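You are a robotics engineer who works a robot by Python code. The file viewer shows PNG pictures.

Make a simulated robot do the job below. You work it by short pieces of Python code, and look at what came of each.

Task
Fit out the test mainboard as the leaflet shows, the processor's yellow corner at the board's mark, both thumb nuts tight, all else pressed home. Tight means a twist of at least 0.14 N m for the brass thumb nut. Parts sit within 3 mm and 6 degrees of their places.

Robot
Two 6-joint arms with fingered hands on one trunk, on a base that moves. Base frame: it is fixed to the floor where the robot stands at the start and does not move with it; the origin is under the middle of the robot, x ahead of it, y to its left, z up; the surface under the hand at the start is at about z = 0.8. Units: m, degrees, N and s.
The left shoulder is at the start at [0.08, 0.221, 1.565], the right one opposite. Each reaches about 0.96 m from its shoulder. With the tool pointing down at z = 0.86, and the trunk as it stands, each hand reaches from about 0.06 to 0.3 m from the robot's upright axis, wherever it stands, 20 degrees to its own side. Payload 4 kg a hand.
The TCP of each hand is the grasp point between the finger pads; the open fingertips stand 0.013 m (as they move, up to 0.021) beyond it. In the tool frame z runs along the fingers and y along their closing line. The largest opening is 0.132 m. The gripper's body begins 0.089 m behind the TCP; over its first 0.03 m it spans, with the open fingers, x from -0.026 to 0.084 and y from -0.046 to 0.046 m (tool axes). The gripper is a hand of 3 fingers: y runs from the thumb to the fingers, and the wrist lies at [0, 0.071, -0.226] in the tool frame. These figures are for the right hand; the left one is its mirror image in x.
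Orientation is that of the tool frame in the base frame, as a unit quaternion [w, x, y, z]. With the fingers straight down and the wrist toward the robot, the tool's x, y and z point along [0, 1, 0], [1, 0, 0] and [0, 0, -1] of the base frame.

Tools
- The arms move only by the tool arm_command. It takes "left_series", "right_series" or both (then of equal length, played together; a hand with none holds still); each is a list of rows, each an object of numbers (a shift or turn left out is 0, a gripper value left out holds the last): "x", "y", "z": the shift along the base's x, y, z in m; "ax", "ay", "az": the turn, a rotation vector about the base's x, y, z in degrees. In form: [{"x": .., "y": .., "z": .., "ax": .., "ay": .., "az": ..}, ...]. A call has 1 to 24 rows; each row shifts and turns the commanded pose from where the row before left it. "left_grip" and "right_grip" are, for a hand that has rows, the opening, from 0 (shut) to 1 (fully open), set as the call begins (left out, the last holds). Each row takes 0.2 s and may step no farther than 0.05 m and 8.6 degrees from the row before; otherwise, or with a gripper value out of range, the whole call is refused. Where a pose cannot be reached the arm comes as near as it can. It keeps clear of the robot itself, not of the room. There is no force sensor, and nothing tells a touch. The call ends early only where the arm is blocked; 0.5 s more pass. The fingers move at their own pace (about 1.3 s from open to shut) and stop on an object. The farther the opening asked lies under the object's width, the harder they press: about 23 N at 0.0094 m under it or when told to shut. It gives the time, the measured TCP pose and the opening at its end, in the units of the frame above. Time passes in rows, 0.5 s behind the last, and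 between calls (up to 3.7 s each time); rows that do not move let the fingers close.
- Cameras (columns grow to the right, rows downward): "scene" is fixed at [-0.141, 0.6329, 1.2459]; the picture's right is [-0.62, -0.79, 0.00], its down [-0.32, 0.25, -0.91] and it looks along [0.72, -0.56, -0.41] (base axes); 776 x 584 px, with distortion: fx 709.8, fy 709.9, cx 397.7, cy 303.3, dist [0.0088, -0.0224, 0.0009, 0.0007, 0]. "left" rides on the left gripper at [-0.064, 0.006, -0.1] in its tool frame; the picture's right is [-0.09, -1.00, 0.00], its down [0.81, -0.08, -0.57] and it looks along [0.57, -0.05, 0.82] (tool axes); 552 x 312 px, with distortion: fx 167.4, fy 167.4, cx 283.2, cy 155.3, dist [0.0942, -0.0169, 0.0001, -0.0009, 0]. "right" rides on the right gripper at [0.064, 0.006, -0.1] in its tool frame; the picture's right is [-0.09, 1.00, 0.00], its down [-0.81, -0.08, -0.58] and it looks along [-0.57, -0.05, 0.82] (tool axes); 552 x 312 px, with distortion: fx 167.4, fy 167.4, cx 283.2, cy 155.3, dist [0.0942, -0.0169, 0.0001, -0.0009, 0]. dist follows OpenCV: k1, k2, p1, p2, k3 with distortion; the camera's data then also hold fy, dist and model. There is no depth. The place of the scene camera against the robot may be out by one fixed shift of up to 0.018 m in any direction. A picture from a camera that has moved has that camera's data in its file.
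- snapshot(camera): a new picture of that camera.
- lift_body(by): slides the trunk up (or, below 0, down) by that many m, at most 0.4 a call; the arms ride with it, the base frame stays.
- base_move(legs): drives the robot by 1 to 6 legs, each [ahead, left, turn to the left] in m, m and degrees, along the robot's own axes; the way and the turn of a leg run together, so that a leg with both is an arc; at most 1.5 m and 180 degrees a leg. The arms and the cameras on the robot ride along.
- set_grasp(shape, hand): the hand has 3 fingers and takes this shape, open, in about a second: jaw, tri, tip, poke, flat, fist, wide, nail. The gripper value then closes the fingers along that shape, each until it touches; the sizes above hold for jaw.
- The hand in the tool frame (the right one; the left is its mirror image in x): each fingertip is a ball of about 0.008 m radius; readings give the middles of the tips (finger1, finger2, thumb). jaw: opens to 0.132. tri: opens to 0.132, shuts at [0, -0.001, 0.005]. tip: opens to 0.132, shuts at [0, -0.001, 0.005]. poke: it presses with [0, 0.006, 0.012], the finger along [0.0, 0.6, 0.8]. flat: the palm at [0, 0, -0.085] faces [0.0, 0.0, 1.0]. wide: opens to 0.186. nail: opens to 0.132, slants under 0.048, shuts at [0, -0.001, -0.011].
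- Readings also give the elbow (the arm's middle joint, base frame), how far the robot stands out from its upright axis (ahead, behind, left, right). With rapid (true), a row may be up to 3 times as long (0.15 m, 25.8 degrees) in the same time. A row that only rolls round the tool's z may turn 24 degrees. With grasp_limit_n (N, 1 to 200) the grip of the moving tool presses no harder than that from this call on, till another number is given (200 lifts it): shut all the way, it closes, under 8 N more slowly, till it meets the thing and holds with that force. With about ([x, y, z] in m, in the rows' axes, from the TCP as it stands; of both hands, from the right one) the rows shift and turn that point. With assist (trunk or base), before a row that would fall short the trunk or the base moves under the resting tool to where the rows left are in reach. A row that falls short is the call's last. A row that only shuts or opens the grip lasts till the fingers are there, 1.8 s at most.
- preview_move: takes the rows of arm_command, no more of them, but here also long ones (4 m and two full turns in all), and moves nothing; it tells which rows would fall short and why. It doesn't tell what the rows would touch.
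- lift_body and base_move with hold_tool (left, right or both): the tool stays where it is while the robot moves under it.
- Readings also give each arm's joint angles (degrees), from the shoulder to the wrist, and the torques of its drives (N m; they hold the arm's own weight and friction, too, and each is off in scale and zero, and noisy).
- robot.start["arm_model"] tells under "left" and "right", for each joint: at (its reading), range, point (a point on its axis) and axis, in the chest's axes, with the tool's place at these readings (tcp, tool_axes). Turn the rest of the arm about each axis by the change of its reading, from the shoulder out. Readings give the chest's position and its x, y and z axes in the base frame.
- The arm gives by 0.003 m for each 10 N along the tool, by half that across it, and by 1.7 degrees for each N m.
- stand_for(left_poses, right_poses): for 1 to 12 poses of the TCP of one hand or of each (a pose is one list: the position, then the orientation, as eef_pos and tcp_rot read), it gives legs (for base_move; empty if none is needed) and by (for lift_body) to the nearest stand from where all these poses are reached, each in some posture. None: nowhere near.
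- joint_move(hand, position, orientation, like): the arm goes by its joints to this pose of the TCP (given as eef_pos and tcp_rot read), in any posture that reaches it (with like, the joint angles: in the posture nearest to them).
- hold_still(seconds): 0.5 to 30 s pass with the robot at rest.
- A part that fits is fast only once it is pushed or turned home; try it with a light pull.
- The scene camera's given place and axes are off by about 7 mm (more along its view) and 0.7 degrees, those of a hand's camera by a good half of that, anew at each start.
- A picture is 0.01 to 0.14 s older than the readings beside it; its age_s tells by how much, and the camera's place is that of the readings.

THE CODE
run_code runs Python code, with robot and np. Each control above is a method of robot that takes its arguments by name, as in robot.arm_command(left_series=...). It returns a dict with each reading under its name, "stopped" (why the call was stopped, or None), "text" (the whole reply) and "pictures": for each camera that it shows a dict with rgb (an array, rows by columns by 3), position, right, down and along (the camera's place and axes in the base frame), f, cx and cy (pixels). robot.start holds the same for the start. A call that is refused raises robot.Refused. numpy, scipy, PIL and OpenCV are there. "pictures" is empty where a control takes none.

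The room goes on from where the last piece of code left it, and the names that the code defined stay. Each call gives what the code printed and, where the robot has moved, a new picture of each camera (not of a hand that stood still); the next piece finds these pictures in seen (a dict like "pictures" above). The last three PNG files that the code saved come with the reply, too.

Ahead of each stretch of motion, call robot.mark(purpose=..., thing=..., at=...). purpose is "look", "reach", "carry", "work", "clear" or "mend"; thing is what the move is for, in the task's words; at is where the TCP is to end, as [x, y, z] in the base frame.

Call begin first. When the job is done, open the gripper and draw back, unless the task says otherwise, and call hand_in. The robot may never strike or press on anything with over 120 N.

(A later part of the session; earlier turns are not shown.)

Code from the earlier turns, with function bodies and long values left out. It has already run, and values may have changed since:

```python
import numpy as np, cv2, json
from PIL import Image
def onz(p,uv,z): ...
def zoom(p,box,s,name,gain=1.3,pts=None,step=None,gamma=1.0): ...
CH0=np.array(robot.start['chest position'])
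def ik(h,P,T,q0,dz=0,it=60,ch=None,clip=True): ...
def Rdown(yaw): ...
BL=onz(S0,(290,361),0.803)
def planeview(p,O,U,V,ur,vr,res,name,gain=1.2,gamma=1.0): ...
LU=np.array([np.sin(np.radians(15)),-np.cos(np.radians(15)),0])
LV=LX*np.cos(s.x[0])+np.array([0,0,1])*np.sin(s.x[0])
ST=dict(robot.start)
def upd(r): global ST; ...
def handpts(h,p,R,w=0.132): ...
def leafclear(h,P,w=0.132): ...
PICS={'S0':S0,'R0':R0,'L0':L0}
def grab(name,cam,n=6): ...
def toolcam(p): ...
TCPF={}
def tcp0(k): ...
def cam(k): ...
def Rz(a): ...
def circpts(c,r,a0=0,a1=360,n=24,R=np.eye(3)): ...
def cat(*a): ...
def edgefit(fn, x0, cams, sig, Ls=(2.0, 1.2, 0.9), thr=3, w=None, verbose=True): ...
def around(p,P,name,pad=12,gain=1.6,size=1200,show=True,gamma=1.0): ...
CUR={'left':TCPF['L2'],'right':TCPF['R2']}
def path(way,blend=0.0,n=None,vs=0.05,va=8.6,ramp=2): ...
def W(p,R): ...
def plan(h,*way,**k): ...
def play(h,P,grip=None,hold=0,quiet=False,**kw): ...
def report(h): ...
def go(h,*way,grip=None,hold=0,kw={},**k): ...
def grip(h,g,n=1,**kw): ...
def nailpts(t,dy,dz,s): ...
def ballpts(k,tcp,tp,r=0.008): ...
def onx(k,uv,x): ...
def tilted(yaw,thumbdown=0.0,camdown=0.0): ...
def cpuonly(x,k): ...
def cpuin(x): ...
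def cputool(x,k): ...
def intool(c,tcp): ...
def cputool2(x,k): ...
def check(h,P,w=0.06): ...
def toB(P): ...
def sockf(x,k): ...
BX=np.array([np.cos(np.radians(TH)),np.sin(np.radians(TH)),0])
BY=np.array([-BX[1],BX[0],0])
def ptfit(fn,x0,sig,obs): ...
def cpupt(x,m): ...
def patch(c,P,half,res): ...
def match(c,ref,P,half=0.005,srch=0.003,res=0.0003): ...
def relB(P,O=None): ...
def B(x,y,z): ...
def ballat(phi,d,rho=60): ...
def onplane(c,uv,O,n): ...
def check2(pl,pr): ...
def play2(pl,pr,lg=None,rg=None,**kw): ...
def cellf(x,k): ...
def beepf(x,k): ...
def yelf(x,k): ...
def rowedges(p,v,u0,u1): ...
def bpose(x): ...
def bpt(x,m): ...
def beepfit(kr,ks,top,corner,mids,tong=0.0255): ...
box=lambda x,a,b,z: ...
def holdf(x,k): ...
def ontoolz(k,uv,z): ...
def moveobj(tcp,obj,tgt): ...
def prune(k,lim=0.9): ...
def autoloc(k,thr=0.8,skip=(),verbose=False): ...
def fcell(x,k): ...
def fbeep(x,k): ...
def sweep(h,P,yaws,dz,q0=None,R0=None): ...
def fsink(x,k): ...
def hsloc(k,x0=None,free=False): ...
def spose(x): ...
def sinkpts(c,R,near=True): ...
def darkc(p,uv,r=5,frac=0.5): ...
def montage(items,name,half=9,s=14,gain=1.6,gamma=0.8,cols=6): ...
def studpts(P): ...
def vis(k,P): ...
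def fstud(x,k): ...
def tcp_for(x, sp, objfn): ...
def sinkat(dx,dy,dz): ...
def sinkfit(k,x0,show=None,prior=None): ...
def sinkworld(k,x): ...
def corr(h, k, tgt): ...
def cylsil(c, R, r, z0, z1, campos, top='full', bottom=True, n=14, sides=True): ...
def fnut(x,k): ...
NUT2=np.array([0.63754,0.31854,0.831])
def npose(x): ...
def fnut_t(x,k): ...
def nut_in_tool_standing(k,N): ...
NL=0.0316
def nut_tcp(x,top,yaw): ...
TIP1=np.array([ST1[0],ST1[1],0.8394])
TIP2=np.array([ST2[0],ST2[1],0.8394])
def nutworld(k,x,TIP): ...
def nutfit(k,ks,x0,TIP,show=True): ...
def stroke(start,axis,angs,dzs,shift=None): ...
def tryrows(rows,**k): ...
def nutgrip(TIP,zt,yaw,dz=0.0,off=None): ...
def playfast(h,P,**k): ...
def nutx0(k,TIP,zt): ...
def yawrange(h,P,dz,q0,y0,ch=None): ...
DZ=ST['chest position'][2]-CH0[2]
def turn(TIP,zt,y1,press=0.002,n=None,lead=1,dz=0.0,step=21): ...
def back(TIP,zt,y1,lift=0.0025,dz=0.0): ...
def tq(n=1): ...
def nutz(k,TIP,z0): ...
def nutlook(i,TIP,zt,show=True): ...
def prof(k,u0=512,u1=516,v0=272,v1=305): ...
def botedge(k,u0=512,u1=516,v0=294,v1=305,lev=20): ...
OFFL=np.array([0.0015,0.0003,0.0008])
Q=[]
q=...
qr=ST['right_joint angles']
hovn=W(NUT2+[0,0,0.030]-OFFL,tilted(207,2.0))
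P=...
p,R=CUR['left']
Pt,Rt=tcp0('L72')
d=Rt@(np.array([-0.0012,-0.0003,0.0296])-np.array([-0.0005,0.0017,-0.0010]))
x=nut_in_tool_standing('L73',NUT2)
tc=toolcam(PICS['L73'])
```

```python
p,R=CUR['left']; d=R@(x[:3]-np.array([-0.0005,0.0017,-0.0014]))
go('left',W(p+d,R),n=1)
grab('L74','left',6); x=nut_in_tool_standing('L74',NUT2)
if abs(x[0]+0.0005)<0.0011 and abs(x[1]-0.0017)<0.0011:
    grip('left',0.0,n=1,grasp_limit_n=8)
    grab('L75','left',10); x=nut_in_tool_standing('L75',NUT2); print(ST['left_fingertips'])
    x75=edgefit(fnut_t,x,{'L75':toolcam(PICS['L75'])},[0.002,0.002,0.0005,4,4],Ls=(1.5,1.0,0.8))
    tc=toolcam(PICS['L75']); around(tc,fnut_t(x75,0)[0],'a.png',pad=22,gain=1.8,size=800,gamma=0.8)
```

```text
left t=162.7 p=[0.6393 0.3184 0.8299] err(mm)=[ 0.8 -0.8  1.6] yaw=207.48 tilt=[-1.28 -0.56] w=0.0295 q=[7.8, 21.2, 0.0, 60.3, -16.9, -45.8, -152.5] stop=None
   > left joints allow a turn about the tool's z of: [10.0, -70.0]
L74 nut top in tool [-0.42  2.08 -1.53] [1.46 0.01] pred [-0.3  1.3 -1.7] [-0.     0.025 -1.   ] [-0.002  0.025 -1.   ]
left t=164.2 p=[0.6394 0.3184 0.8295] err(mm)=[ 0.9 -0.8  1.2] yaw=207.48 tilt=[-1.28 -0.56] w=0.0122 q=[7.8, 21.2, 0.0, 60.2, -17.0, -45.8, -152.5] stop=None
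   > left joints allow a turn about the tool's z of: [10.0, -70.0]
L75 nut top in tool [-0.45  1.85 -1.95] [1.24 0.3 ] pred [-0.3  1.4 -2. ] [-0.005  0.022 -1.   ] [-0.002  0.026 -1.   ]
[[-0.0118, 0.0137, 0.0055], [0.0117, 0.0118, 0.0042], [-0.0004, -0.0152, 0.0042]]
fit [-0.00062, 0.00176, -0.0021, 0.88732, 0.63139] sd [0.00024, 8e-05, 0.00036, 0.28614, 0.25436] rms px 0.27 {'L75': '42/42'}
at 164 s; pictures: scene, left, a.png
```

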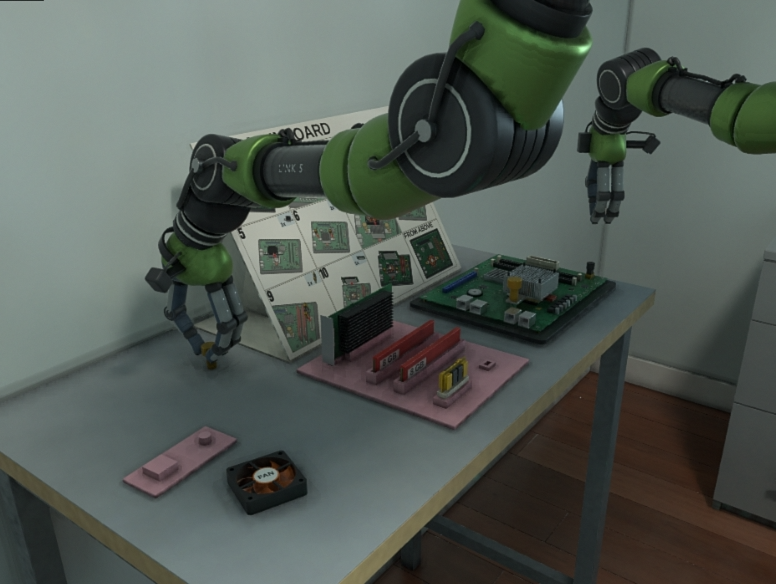

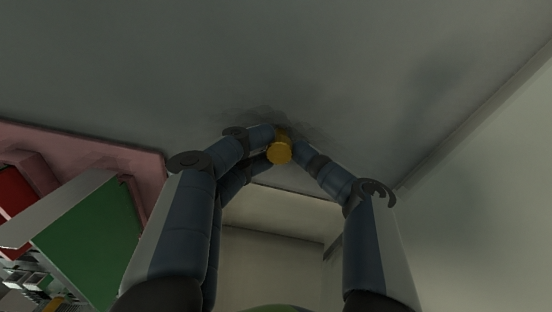

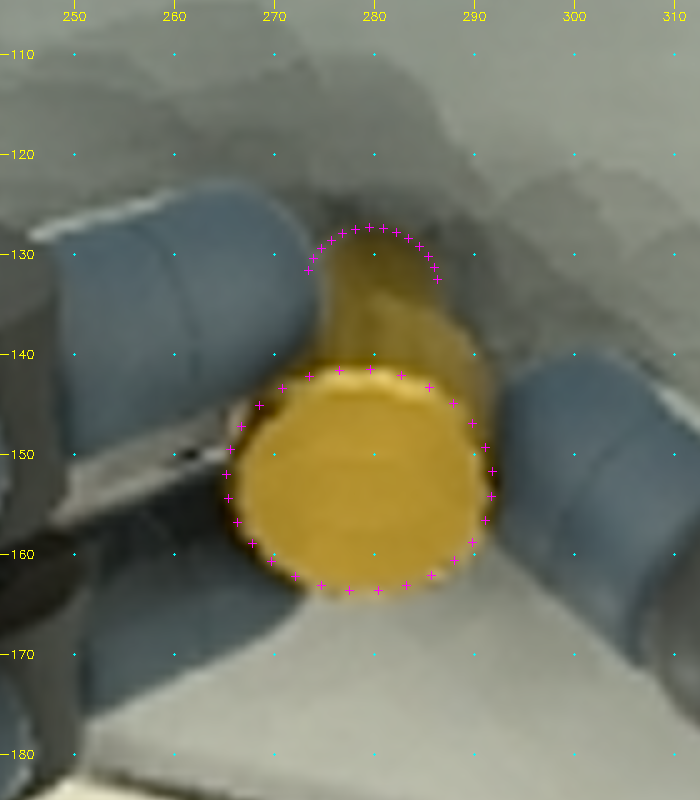

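```python
xm=np.array(x75); xm[3]=1.8; xm[4]=0.8
hov=nut_tcp(xm,TIP2+[0,0,NL+0.006]-OFFL,203)
p,R=CUR['left']
P=plan('left',W(p+[-0.008,0.003,0.035],R),W([0.585,0.325,0.90],R),W([0.51,0.27,0.915],207),W([0.495,0.0,0.915],203),W(hov[0]+[0,0.01,0.036],hov[1]),hov,blend=0.025,n=22)
check('left',P,0.02)
print(min(np.linalg.norm(handpts('left',*a,0.02)[:,None]-handpts('right',*CUR['right'],0.02)[None],axis=2).min() for a in P))
wl=hov[0]+hov[1]@[0,0.071,-0.226]; wr=CUR['right'][0]+CUR['right'][1]@[0,0.071,-0.226]; print(relB(wl),relB(wr),np.linalg.norm(wl-wr))
print([ (relB(a[0]).round(0).tolist()) for a in P[-7:]])
```

```text
rows 22 max [0.033 0.718] leaf (np.float64(0.029), np.float64(0.067))
every row is in reach
0.05122827210490386
[[-62.87 -63.65 282.22]] [[ -51.02 -180.93  301.  ]] 0.11936769378043577
[[[14.0, 92.0, 94.0]], [[11.0, 59.0, 93.0]], [[8.0, 26.0, 92.0]], [[6.0, -7.0, 91.0]], [[3.0, -39.0, 83.0]], [[1.0, -49.0, 65.0]], [[0.0, -52.0, 54.0]]]
at 164 s; pictures: scene
```

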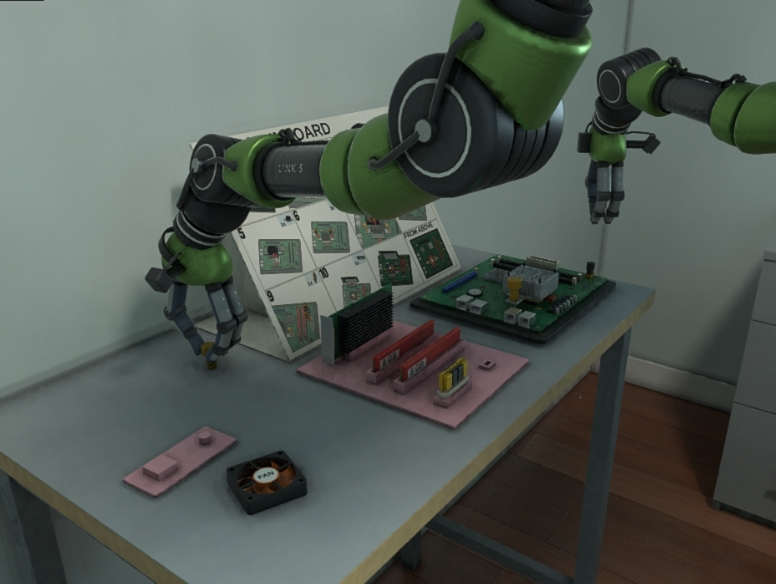

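```python
hov=nut_tcp(xm,TIP2+[0,0,NL+0.006]-OFFL,192)
P=plan('left',W(p+[-0.008,0.003,0.035],R),W([0.585,0.325,0.90],R),W([0.51,0.27,0.915],207),W([0.495,0.0,0.915],196),W(hov[0]+[0,0.008,0.036],hov[1]),hov,blend=0.025,n=22)
check('left',P,0.02)
robot.mark(purpose='carry',thing='second thumb nut to the right stud',at=hov[0].tolist())
play('left',P)
grab('L76','left',10); grab('S76','scene',20); grab('R76','right',10); print(ST['left_fingertips'])
autoloc('L76',skip=('yel','hold_c','mark'),thr=0.75)
x76=nutfit('L76',[],xm,TIP2)
around(cam('S76'),[TIP2+[0,0,0.04],TIP2-[0,0,0.01]],'b.png',pad=14,gain=1.6,size=800,gamma=0.8)
around(cam('R76'),[TIP2+[0,0,0.04],TIP2-[0,0,0.01]],'c.png',pad=24,gain=1.6,size=800,gamma=0.8)
```

```text
rows 22 max [0.033 1.359] leaf (np.float64(0.029), np.float64(0.067))
every row is in reach
left t=169.9 p=[ 0.5329 -0.188   0.8747] err(mm)=[3.3 0.6 0.7] yaw=192.35 tilt=[-1.91  0.36] w=0.0106 q=[-47.6, 34.2, 0.0, 47.0, -36.7, -65.2, -109.3] stop=None
   > left joints allow a turn about the tool's z of: [40.0, -20.0]
[[-0.0118, 0.0137, 0.0055], [0.0117, 0.0118, 0.0042], [-0.0004, -0.0152, 0.0042]]
L76 tcp [ 0.5326 -0.1883  0.8745] vs reading [ 0.8 -0.6 -1.2] yaw 192.32 [-1.96  0.13] n 13 rms 0.50
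fit [-0.00191, 0.00178, -0.00382, 2.75941, 1.05637] sd [0.00033, 9e-05, 0.00052, 0.34015, 0.28461] rms px 0.31 {'L76': '42/42'}
nut bottom - stud tip [[1.98 0.55 7.39]] top [[ 1.52  0.86 38.98]] lean [-0.8  0.6]
at 170 s; pictures: scene, left, a.png, b.png, c.png
```

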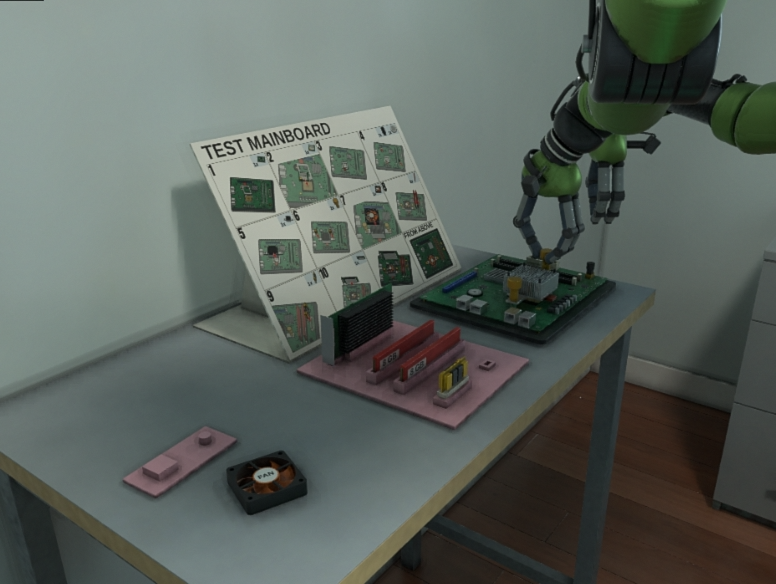

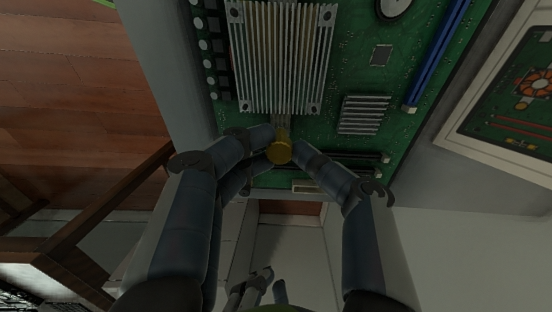

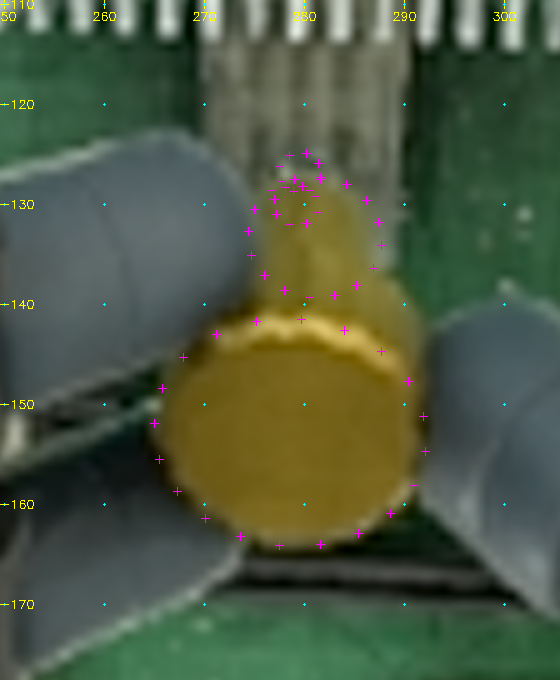

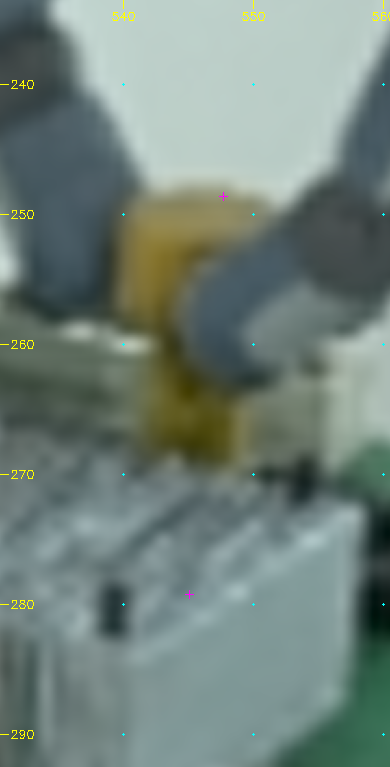

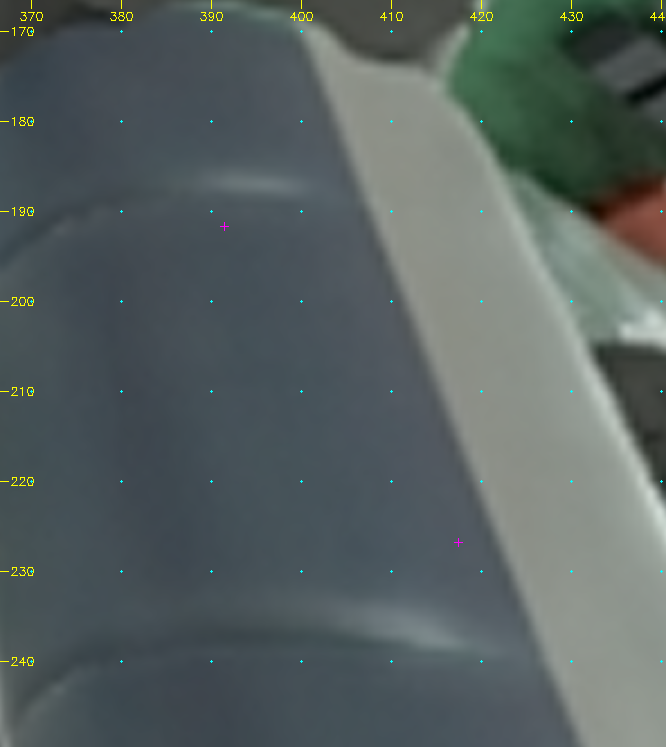

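```python
def nutfit2(k,s,x0,TIP,sig=[0.0005,0.001,0.0005,2,1.0]):
    P,R=TCPF[k]
    def f(x,kk):
        c,Rn=npose(x); c=P+R@c; Rn=R@Rn; cp=cam(kk)['position']
        if kk==k: return cat(circpts(c-Rn[:,2]*0.0005,0.0097,0,360,n=28,R=Rn),cylsil(c,Rn,0.0058,-NL,-0.024,cp,top=None,sides=False))
        d=cp-c; a=np.degrees(np.arctan2(*(Rn.T@d)[[1,0]]))
        return circpts(c-Rn[:,2]*0.0005,0.0097,a+160,a+230,n=12,R=Rn)
    x=edgefit(f,x0,{kk:cam(kk) for kk in (k,s)},sig,Ls=(1.3,1.0,0.8))
    c,Rn,b=nutworld(k,x,TIP)
    pts=np.vstack([circpts(c,0.0097,n=20,R=Rn)[0],circpts(b,0.0058,n=16,R=Rn)[0],circpts(TIP,0.002,n=8)[0],circpts(TIP-[0,0,0.007],0.002,n=8)[0]])
    around(cam(k),pts,'a.png',pad=14,gain=1.8,size=700,gamma=0.8); around(cam(s),pts,'b.png',pad=8,gain=1.6,size=700,gamma=0.8)
    return x
x76=nutfit2('L76','S76',[-0.001,0.0018,-0.0027,2.6,1.0],TIP2)
t=nut_tcp(x76,TIP2+[0,0,NL+0.0015],192); pc,Rc=corr('left','L76',t)
print(((pc-CUR['left'][0])*1e3).round(1))
go('left',W(pc,Rc),n=2)
grab('L77','left',10); grab('S77','scene',20)
autoloc('L77',skip=('yel','hold_c','mark'),thr=0.75)
x77=nutfit2('L77','S77',x76,TIP2); print(ST['left_joint torques'])
```

```text
fit [-0.00131, 0.0018, -0.00283, 2.77685, 0.8729] sd [0.00012, 9e-05, 0.00016, 0.33636, 0.25824] rms px 0.29 {'L76': '42/42', 'S76': '12/12'}
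nut bottom - stud tip [[1.91 0.06 6.4 ]] top [[ 1.44  0.27 37.99]] lean [-0.9  0.4]
[-1.4 -0.7 -4.9]
left t=170.9 p=[ 0.5309 -0.1882  0.8716] err(mm)=[2.6 1.  2.5] yaw=192.05 tilt=[-2.91  0.59] w=0.0106 q=[-47.4, 35.2, 0.0, 44.7, -36.0, -64.5, -109.6] stop=None
   > left joints allow a turn about the tool's z of: [40.0, -20.0]
L77 tcp [ 0.531  -0.1885  0.8703] vs reading [-0.1 -0.3 -0.9] yaw 191.90 [-2.99  0.32] n 14 rms 0.48
fit [-0.00121, 0.00182, -0.00262, 2.23891, 0.29713] sd [0.00011, 8e-05, 0.00014, 0.2919, 0.27367] rms px 0.28 {'L77': '42/42', 'S77': '12/12'}
nut bottom - stud tip [[-0.45  0.74  2.03]] top [[-0.13  0.37 33.63]] lean [ 0.6 -0.7]
[0.65, 17.55, 0.36, 5.57, -0.64, 0.41, 0.31]
at 171 s; pictures: scene, left, a.png, b.png
```

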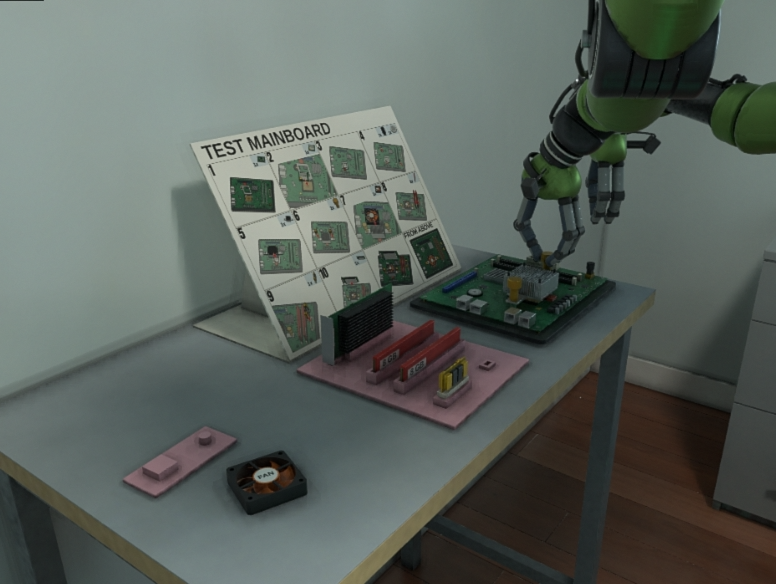

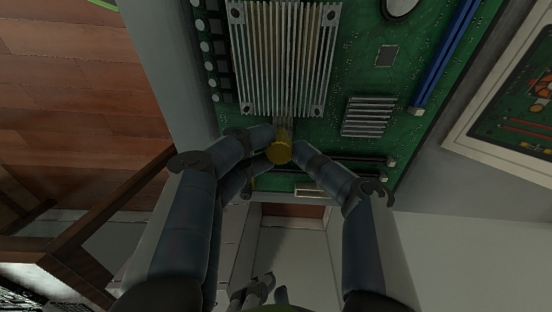

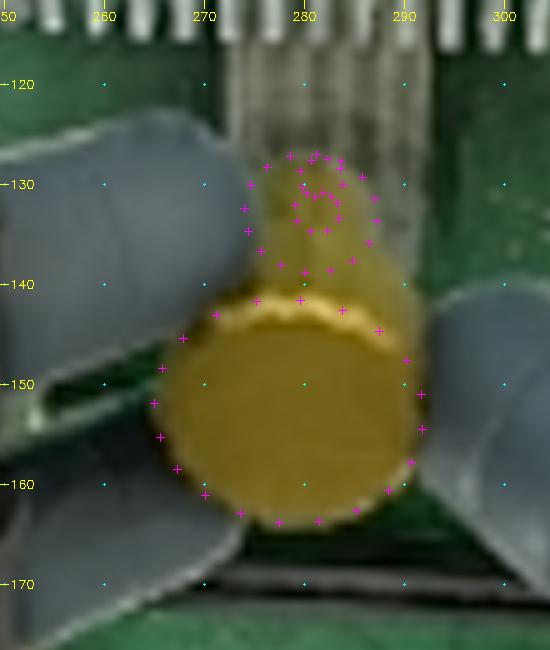

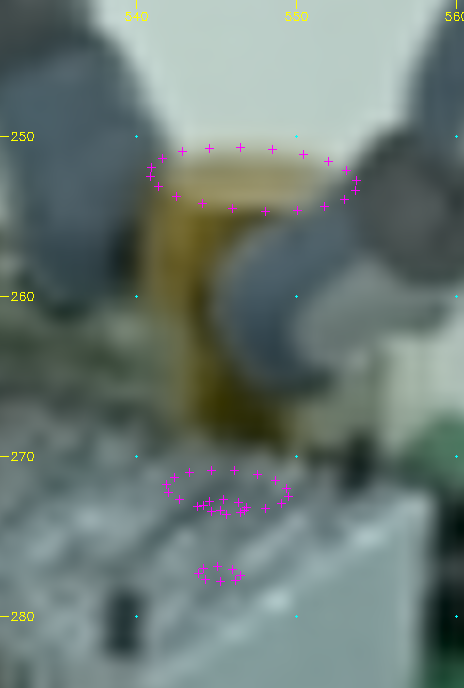

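```python
p,R=CUR['left']; s=0.0006*BX-0.0005*BY
play('left',[CUR['left'],W(p+s-[0,0,0.002],R),W(p+s-[0,0,0.0045],R),W(p+s-[0,0,0.007],R)])
grab('L78','left',10); grab('S78','scene',20); print(ST['left_fingertips'],ST['left_joint torques'])
autoloc('L78',skip=('yel','hold_c','mark'),thr=0.75)
x78=nutfit2('L78','S78',x77,TIP2)
```

```text
left t=171.8 p=[ 0.531  -0.1876  0.8636] err(mm)=[2.  1.9 1.5] yaw=192.05 tilt=[-2.91  0.59] w=0.0108 q=[-47.5, 35.8, 0.0, 42.5, -36.6, -63.3, -108.5] stop=None
   > left joints allow a turn about the tool's z of: [40.0, -20.0]
[[-0.0118, 0.0137, 0.0055], [0.0122, 0.0115, 0.0047], [-0.0004, -0.0152, 0.0042]] [-0.56, 16.06, 0.43, 5.26, -0.06, 0.61, 0.47]
L78 tcp [ 0.5313 -0.1883  0.8635] vs reading [ 0.4 -0.4 -0.1] yaw 191.93 [-2.98  0.25] n 11 rms 0.40
fit [-0.00169, 0.00153, -0.00323, 2.50612, 0.37687] sd [0.00013, 8e-05, 0.00016, 0.24806, 0.2314] rms px 0.25 {'L78': '42/42', 'S78': '12/12'}
nut bottom - stud tip [[ 0.4   1.27 -4.19]] top [[ 0.58  0.99 27.41]] lean [ 0.3 -0.5]
at 172 s; pictures: scene, left, a.png, b.png
```

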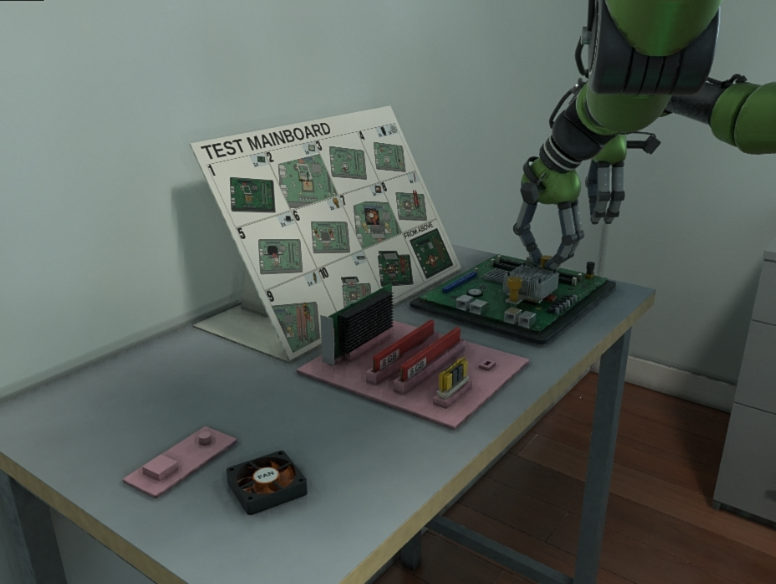

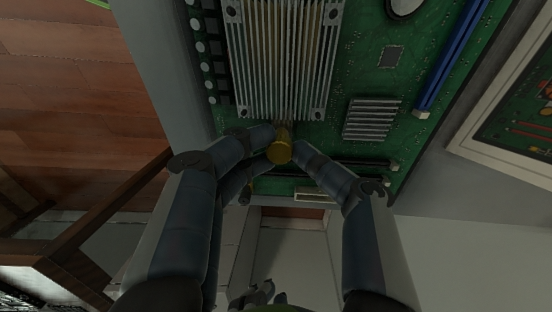

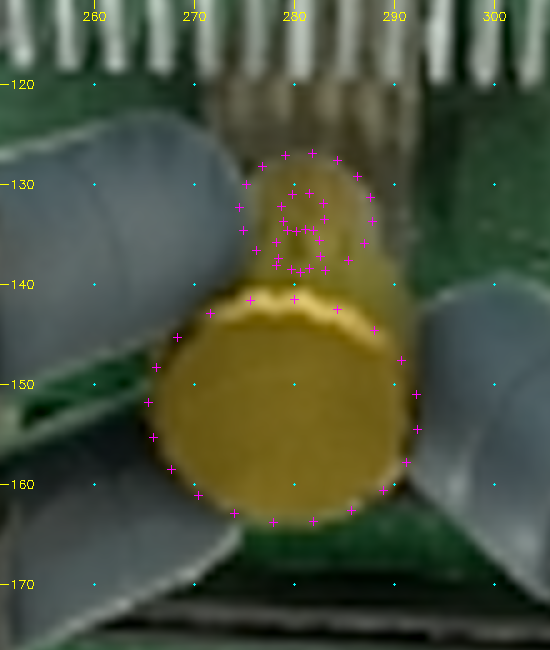

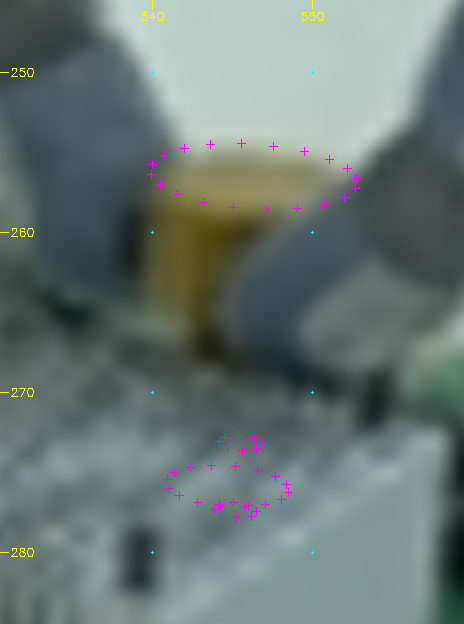

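```python
ax=TIP2-(TCPF['L78'][0]-CUR['left'][0]); ax[2]=CUR['left'][0][2]
P=stroke(CUR['left'],ax,-np.cumsum([7,8,7]),[-0.001,-0.0016,-0.002])
robot.mark(purpose='work',thing='start the second thumb nut',at=P[-1][0].tolist())
play('left',P)
grab('L79','left',10); grab('S79','scene',20); print(ST['left_fingertips'],ST['left_joint torques'])
autoloc('L79',skip=('yel','hold_c','mark'),thr=0.75)
x79=nutfit2('L79','S79',x78,TIP2)
# fan pose from earlier pictures
zoom(cam('L46'),(100,0,240,130),8,'c.png',gain=2.0,gamma=0.7)
```

```text
left t=172.9 p=[ 0.5303 -0.1897  0.8633] err(mm)=[1.5 0.6 3.2] yaw=170.21 tilt=[-1.96  1.79] w=0.0108 q=[-46.3, 31.1, 0.0, 50.3, -28.1, -53.5, -132.8] stop=None
   > left joints allow a turn about the tool's z of: [20.0, -40.0]
[[-0.0118, 0.0137, 0.0055], [0.0122, 0.0115, 0.0047], [-0.0004, -0.0152, 0.0042]] [-0.66, 13.9, 0.07, 4.65, 0.4, 0.77, 0.52]
L79 tcp [ 0.5306 -0.1895  0.8635] vs reading [ 0.1 -0.2 -0.2] yaw 170.15 [-1.99  1.73] n 11 rms 0.39
fit [-0.00179, 0.00167, -0.00331, 2.60063, 0.47622] sd [0.00013, 8e-05, 0.00017, 0.2495, 0.25332] rms px 0.27 {'L79': '42/42', 'S79': '12/12'}
nut bottom - stud tip [[ 0.53  0.82 -4.1 ]] top [[ 0.15  0.46 27.49]] lean [-0.7 -0.7]
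at 173 s; pictures: scene, left, a.png, b.png, c.png
```

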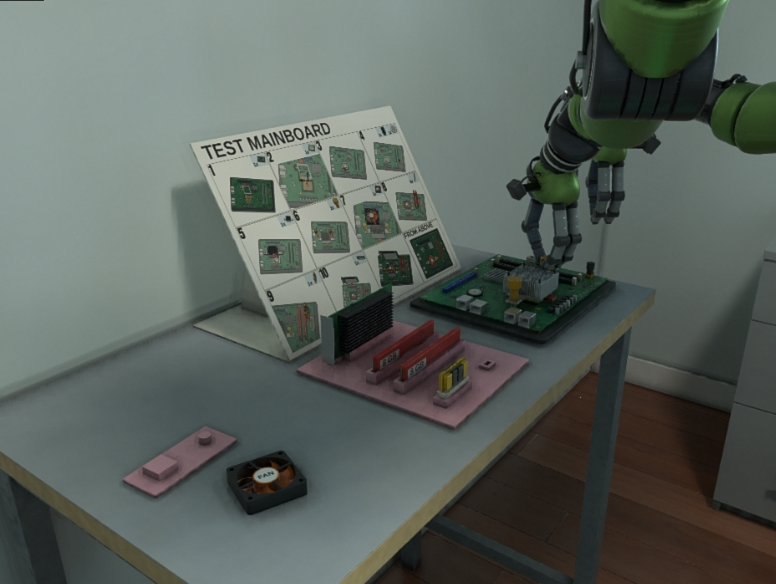

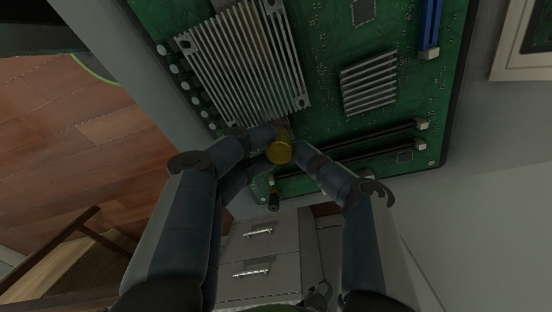

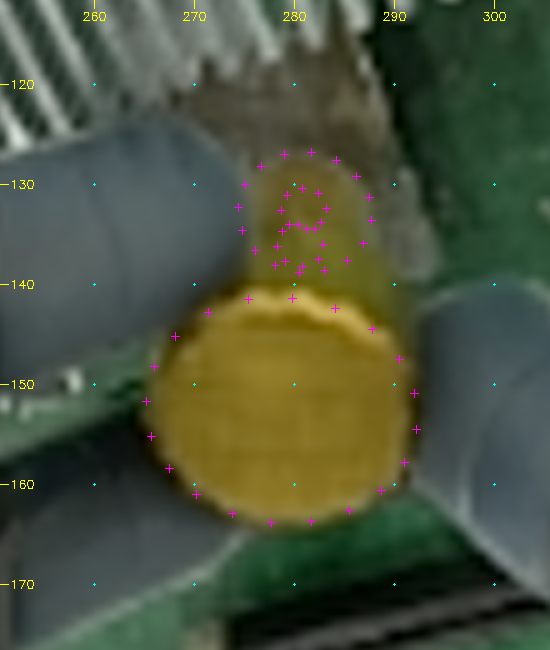

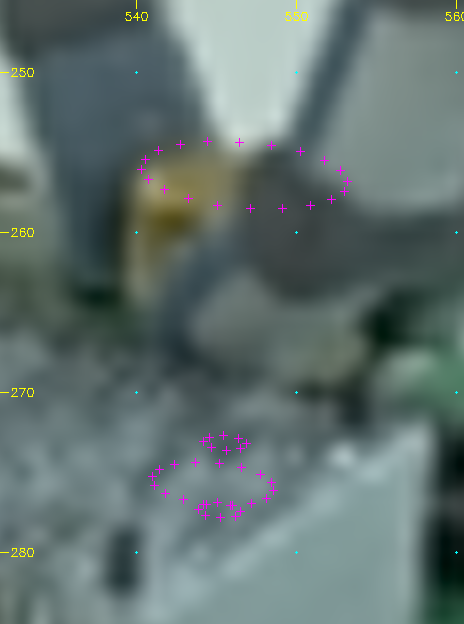

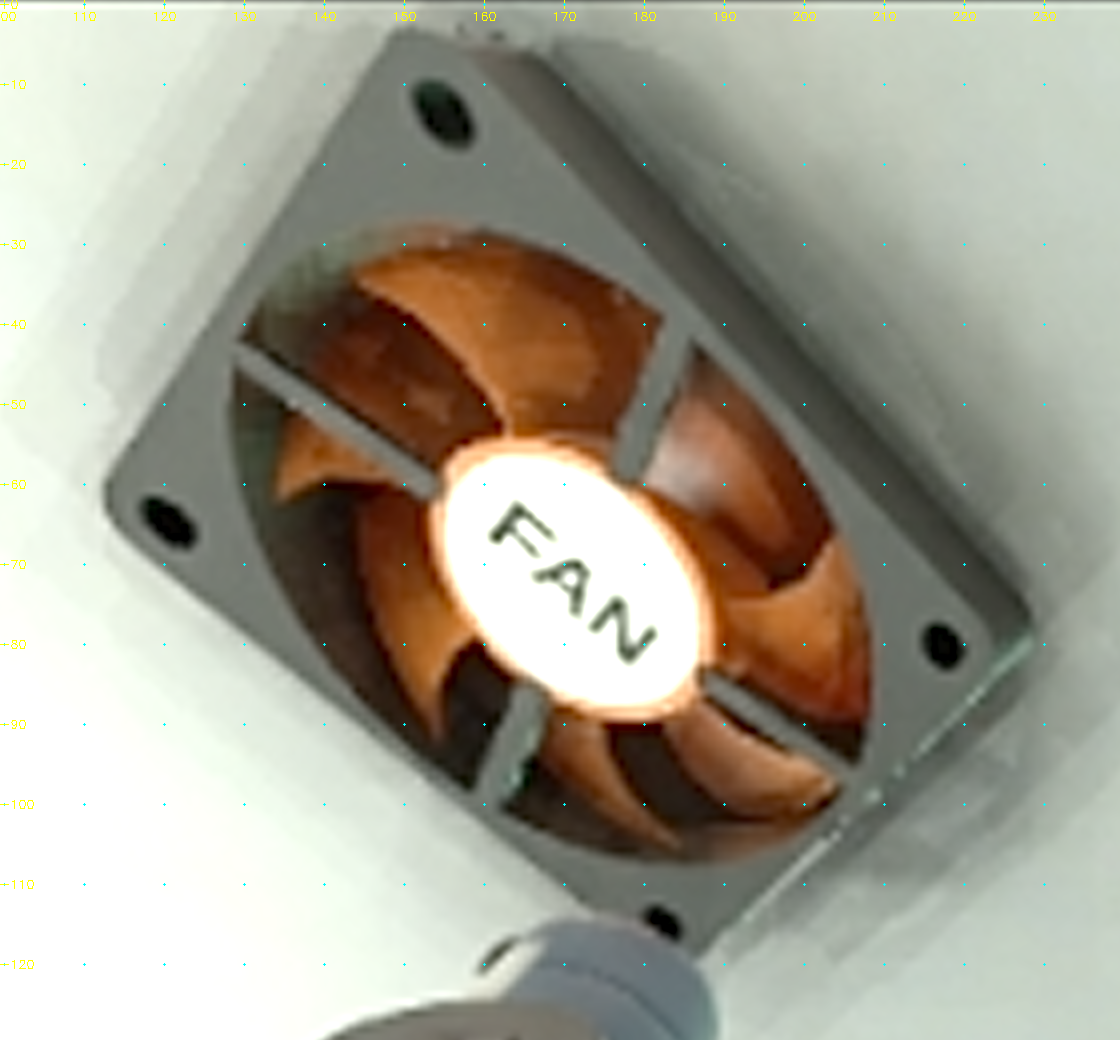

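```python
def ffan(x,k):
    c=np.array([x[0],x[1],x[3]]); R=Rz(x[2]); L=[]
    for sx,sy in ((1,1),(1,-1),(-1,-1),(-1,1)):
        if k=='L46' and (sx,sy)==(-1,-1): continue
        L.append(circpts(c+R@[sx*x[4],sy*x[4],0],x[5],n=10))
    return cat(*L)
c46=cam('L46'); H=[onz(c46,uv,0.815) for uv in ((154.9,13.6),(217.3,80.2),(120.6,64.8))]; print(H)
H=np.array(H).reshape(3,3); fc=(H[1]+H[2])/2; d=H[0]-H[2]; fy=np.degrees(np.arctan2(d[1],d[0])); print(fc,fy,np.linalg.norm(d))
xf=edgefit(ffan,[fc[0],fc[1],fy,0.815,0.025,0.002],{k:cam(k) for k in ('L46',)},[0.002,0.002,2,0.002,0.0001,0.0005],Ls=(1.5,1.0))
s=cam('S79'); c=np.array([xf[0],xf[1],xf[3]])
pts=[c+Rz(xf[2])@[sx*a,sy*a,z] for sx in(-1,1) for sy in(-1,1) for a,z in((0.025,0),(0.03,0),(0.03,-0.015))]
around(s,pts,'a.png',pad=10,gain=2.0,gamma=0.8,size=1000)
for dz in (-0.084,-0.012):
    print(dz,yawrange('left',c+[0,0,0.0],dz,[20,0,0,90,-36,-70,-115],267),yawrange('left',c+[0,0,0.06],dz,[20,0,0,90,-36,-70,-115],267),yawrange('left',B(0,0,45),dz,[-43,16,0,73,-36,-70,-115],180))
```

```text
[array([0.4047, 0.4024, 0.815 ]), array([0.3989, 0.3531, 0.815 ]), array([0.3553, 0.4081, 0.815 ])]
[0.3771 0.3806 0.815 ] -6.491927239127741 0.049725843817384784
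fit [0.37651, 0.38079, -6.63135, 0.81406, 0.02498, 0.0022] sd [0.00034, 0.00019, 0.08244, 0.00064, 0.0001, 3e-05] rms px 0.10 {'L46': '30/30'}
-0.084 [(336, [84.0, -113.0, -49.0]), (216, [101.0, -45.0, -166.0])] [(318, [98.0, -113.0, -69.0]), (216, [112.0, -55.0, -168.0])] [(258, [25.0, -94.0, -52.0]), (147, [70.0, -49.0, -170.0])]
-0.012 [(564, [85.0, -33.0, 170.0]), (213, [85.0, -33.0, -170.0])] [(342, [80.0, -113.0, -43.0]), (216, [98.0, -43.0, -166.0])] [(213, [24.0, -63.0, -79.0]), (147, [52.0, -35.0, -167.0])]
at 173 s; pictures: a.png
```

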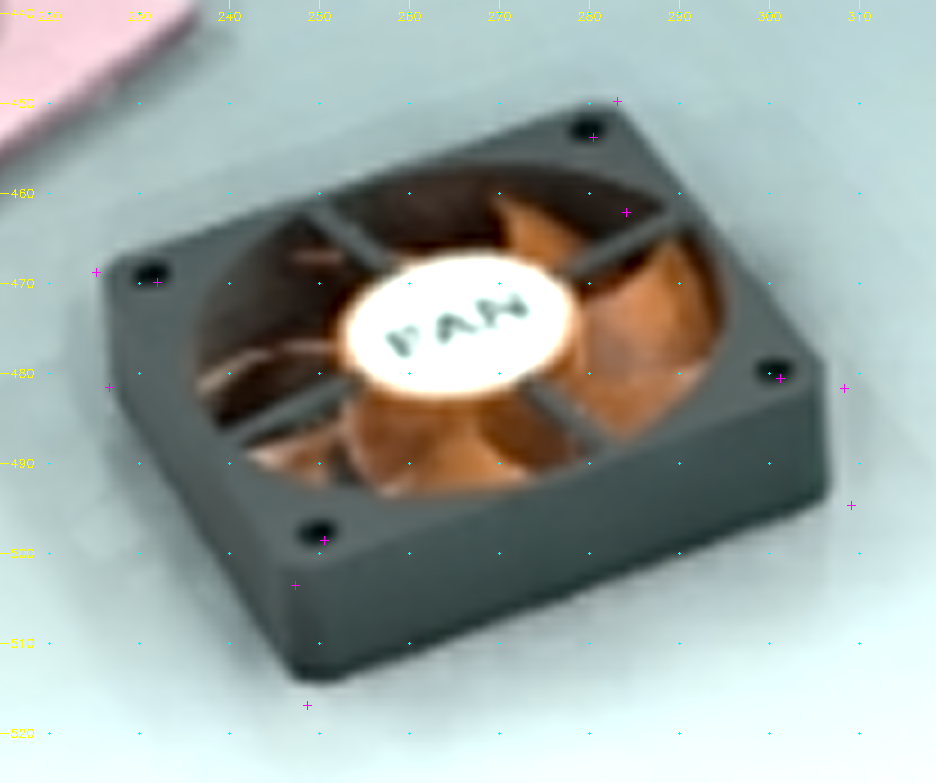

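```python
c=np.array([xf[0],xf[1],0.8135]); U=Rz(xf[2])@[0,-1,0]; V=Rz(xf[2])@[1,0,0]
a=planeview(cam('L46'),c,U,V,(-0.034,0.034),(-0.034,0.034),0.00012,None,gain=1.7,gamma=0.7)
b=planeview(cam('L50'),c-[0,0,0.0],U,V,(-0.034,0.034),(-0.034,0.034),0.00012,None,gain=1.7,gamma=0.7)
T=[planeview(cam(k),BL,LU,LV,(0.358-0.0102,0.358+0.0102),(0.0362-0.0102,0.0362+0.0102),0.000036,None,gain=1.5,gamma=0.7) for k in ('L61','L69')]
n=min(a.shape[0],T[0].shape[0],T[1].shape[0])
Image.fromarray(np.vstack([np.hstack([a[:n,:n],b[:n,:n]]),np.hstack([T[0][:n,:n],T[1][:n,:n]])])).save('a.png')
```

```text
at 173 s; pictures: a.png
```

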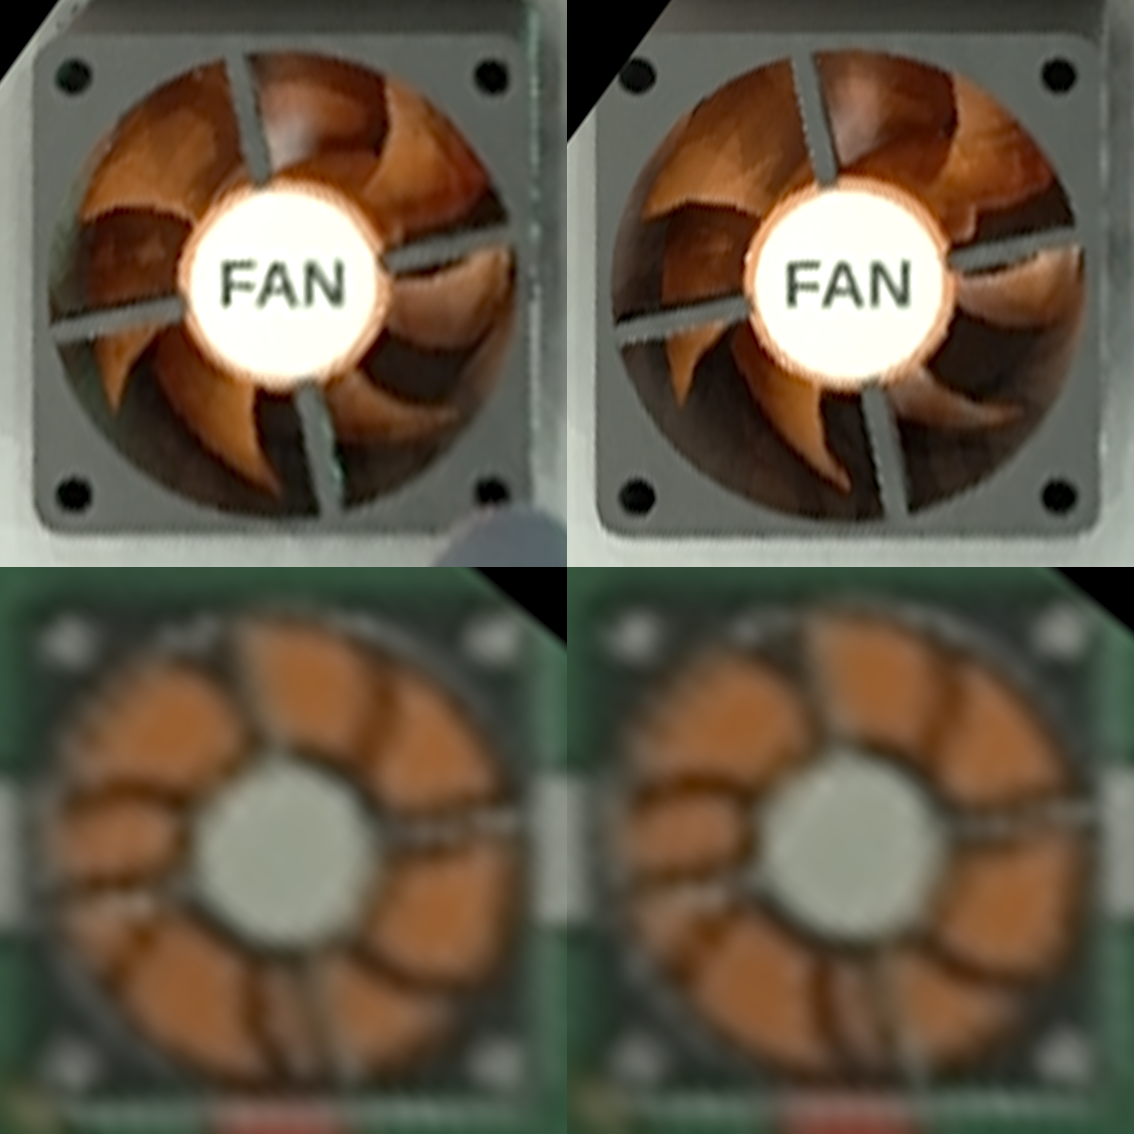

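```python
FAN=np.array([0.3772,0.3811,0.8145]); FY=-6.6
for dz in (-0.012,0.0):
    for h in (0.0,0.02,0.04,0.06):
        q=np.array([20,0,0,90,-36,-70,-115.]); o=[]
        for y in (267,300,330,353.4,375,400,430):
            q,e=ik('left',FAN+[0,0,h-0.002],Rdown(y),q,dz,it=80,clip=False); o.append(q[[3,5,6]].round(0).tolist())
        print(dz,h,o)
for dz in (-0.012,-0.005,0.0,0.01):
    q=np.array(ST['right_joint angles'],float); o=[]
    for y in range(175,-175,-10):
        q,e=ik('right',TIP2+[0,0,0.026],Rdown(y),q,dz,it=60,clip=False); o.append(q[[3,5]].tolist()+[e])
    o=np.array(o); print(dz,o.min(0).round(1),o[:,2].max())
```

```text
-0.012 0.0 [[80.0, -64.0, -94.0], [73.0, -85.0, -68.0], [67.0, -99.0, -47.0], [63.0, -106.0, -28.0], [61.0, -109.0, -11.0], [61.0, -110.0, 10.0], [64.0, -104.0, 34.0]]
-0.012 0.02 [[84.0, -67.0, -96.0], [78.0, -88.0, -71.0], [72.0, -102.0, -49.0], [69.0, -110.0, -30.0], [67.0, -114.0, -12.0], [67.0, -114.0, 10.0], [70.0, -108.0, 35.0]]
-0.012 0.04 [[89.0, -69.0, -99.0], [83.0, -90.0, -73.0], [77.0, -105.0, -50.0], [74.0, -113.0, -31.0], [72.0, -117.0, -12.0], [72.0, -118.0, 11.0], [74.0, -111.0, 37.0]]
-0.012 0.06 [[93.0, -72.0, -101.0], [87.0, -93.0, -75.0], [82.0, -109.0, -52.0], [78.0, -117.0, -33.0], [76.0, -121.0, -13.0], [76.0, -121.0, 11.0], [79.0, -115.0, 39.0]]
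0.0 0.0 [[76.0, -62.0, -92.0], [70.0, -83.0, -67.0], [63.0, -97.0, -45.0], [59.0, -104.0, -28.0], [57.0, -107.0, -11.0], [57.0, -107.0, 9.0], [60.0, -102.0, 33.0]]
0.0 0.02 [[81.0, -65.0, -95.0], [75.0, -86.0, -69.0], [69.0, -100.0, -47.0], [65.0, -108.0, -29.0], [63.0, -111.0, -11.0], [63.0, -111.0, 10.0], [66.0, -106.0, 34.0]]
0.0 0.04 [[86.0, -68.0, -97.0], [80.0, -89.0, -72.0], [74.0, -104.0, -49.0], [71.0, -111.0, -30.0], [69.0, -115.0, -12.0], [69.0, -115.0, 10.0], [72.0, -109.0, 36.0]]
0.0 0.06 [[90.0, -70.0, -100.0], [84.0, -92.0, -74.0], [79.0, -107.0, -51.0], [75.0, -115.0, -32.0], [74.0, -119.0, -12.0], [74.0, -119.0, 11.0], [76.0, -113.0, 38.0]]
-0.012 [  41.9 -110.3    0. ] 9.901400275915483e-06
-0.005 [  38.8 -108.2    0. ] 9.932355996256958e-06
0.0 [  36.4 -106.7    0. ] 9.97512438239033e-06
0.01 [  30.6 -103.     0. ] 9.536701079779266e-06
at 173 s; pictures: none, as the robot has not moved
```

```python
p,R=CUR['left']
robot.mark(purpose='clear',thing='second thumb nut',at=(p+[0,0,0.09]).tolist())
play('left',[CUR['left'],W(p+[0,0,0.003],R),W(p+[0,0,0.006],R)],grip=0.022/0.132)
c0=ST['chest position'][2]
r=upd(robot.lift_body(by=0.087,hold_tool='right')); print(ST['chest position'])
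DZ=ST['chest position'][2]-CH0[2]; print(DZ)
grab('L80','left',8); grab('R80','right',8); grab('S80','scene',16)
autoloc('L80',skip=('yel','hold_c','mark'),thr=0.75)
CUR['left']=tcp0('L80'); CUR['right']=tcp0('R80'); report('left'); report('right')
around(cam('S80'),[TIP2+[0,0,0.03],TIP1-[0,0,0.01]],'a.png',pad=16,gain=1.6,size=900,gamma=0.8,show=False)
pts=np.vstack([circpts(T+[0,0,z],0.0097,n=16)[0] for T,z in ((TIP2,0.0274),(TIP1,0.0243))])
around(cam('L80'),pts,'b.png',pad=14,gain=1.6,size=1100,gamma=0.8)
```

```text
left t=173.9 p=[ 0.5303 -0.1903  0.8674] err(mm)=[ 1.5 -0.   1.3] yaw=170.05 tilt=[-2.13  1.65] w=0.0203 q=[-46.3, 30.8, 0.0, 51.5, -27.6, -54.2, -133.5] stop=None
   > left joints allow a turn about the tool's z of: [20.0, -40.0]
[0.0042, -0.0024, 1.5686]
0.0026999999999999247
L80 tcp [ 0.5302 -0.1901  0.9541] vs reading [ 0.2 -0.7  0.4] yaw 169.96 [-2.1   1.54] n 18 rms 0.50
left t=176.1 p=[ 0.5298 -0.1889  0.9543] err(mm)=[-0.2  0.5  0.5] yaw=170.05 tilt=[-2.13  1.65] w=0.0219 q=[-46.3, 30.7, 0.0, 51.9, -27.6, -54.4, -133.6] stop=None
right t=176.1 p=[ 0.573  -0.3668  0.8939] err(mm)=[-0.2 -0.1 -0.6] yaw=145.69 tilt=[-0.05  0.1 ] w=0.0174 q=[13.6, 11.4, 0.0, 70.4, -18.8, -45.1, -150.4] stop=None
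at 176 s; pictures: scene, left, a.png, b.png
```

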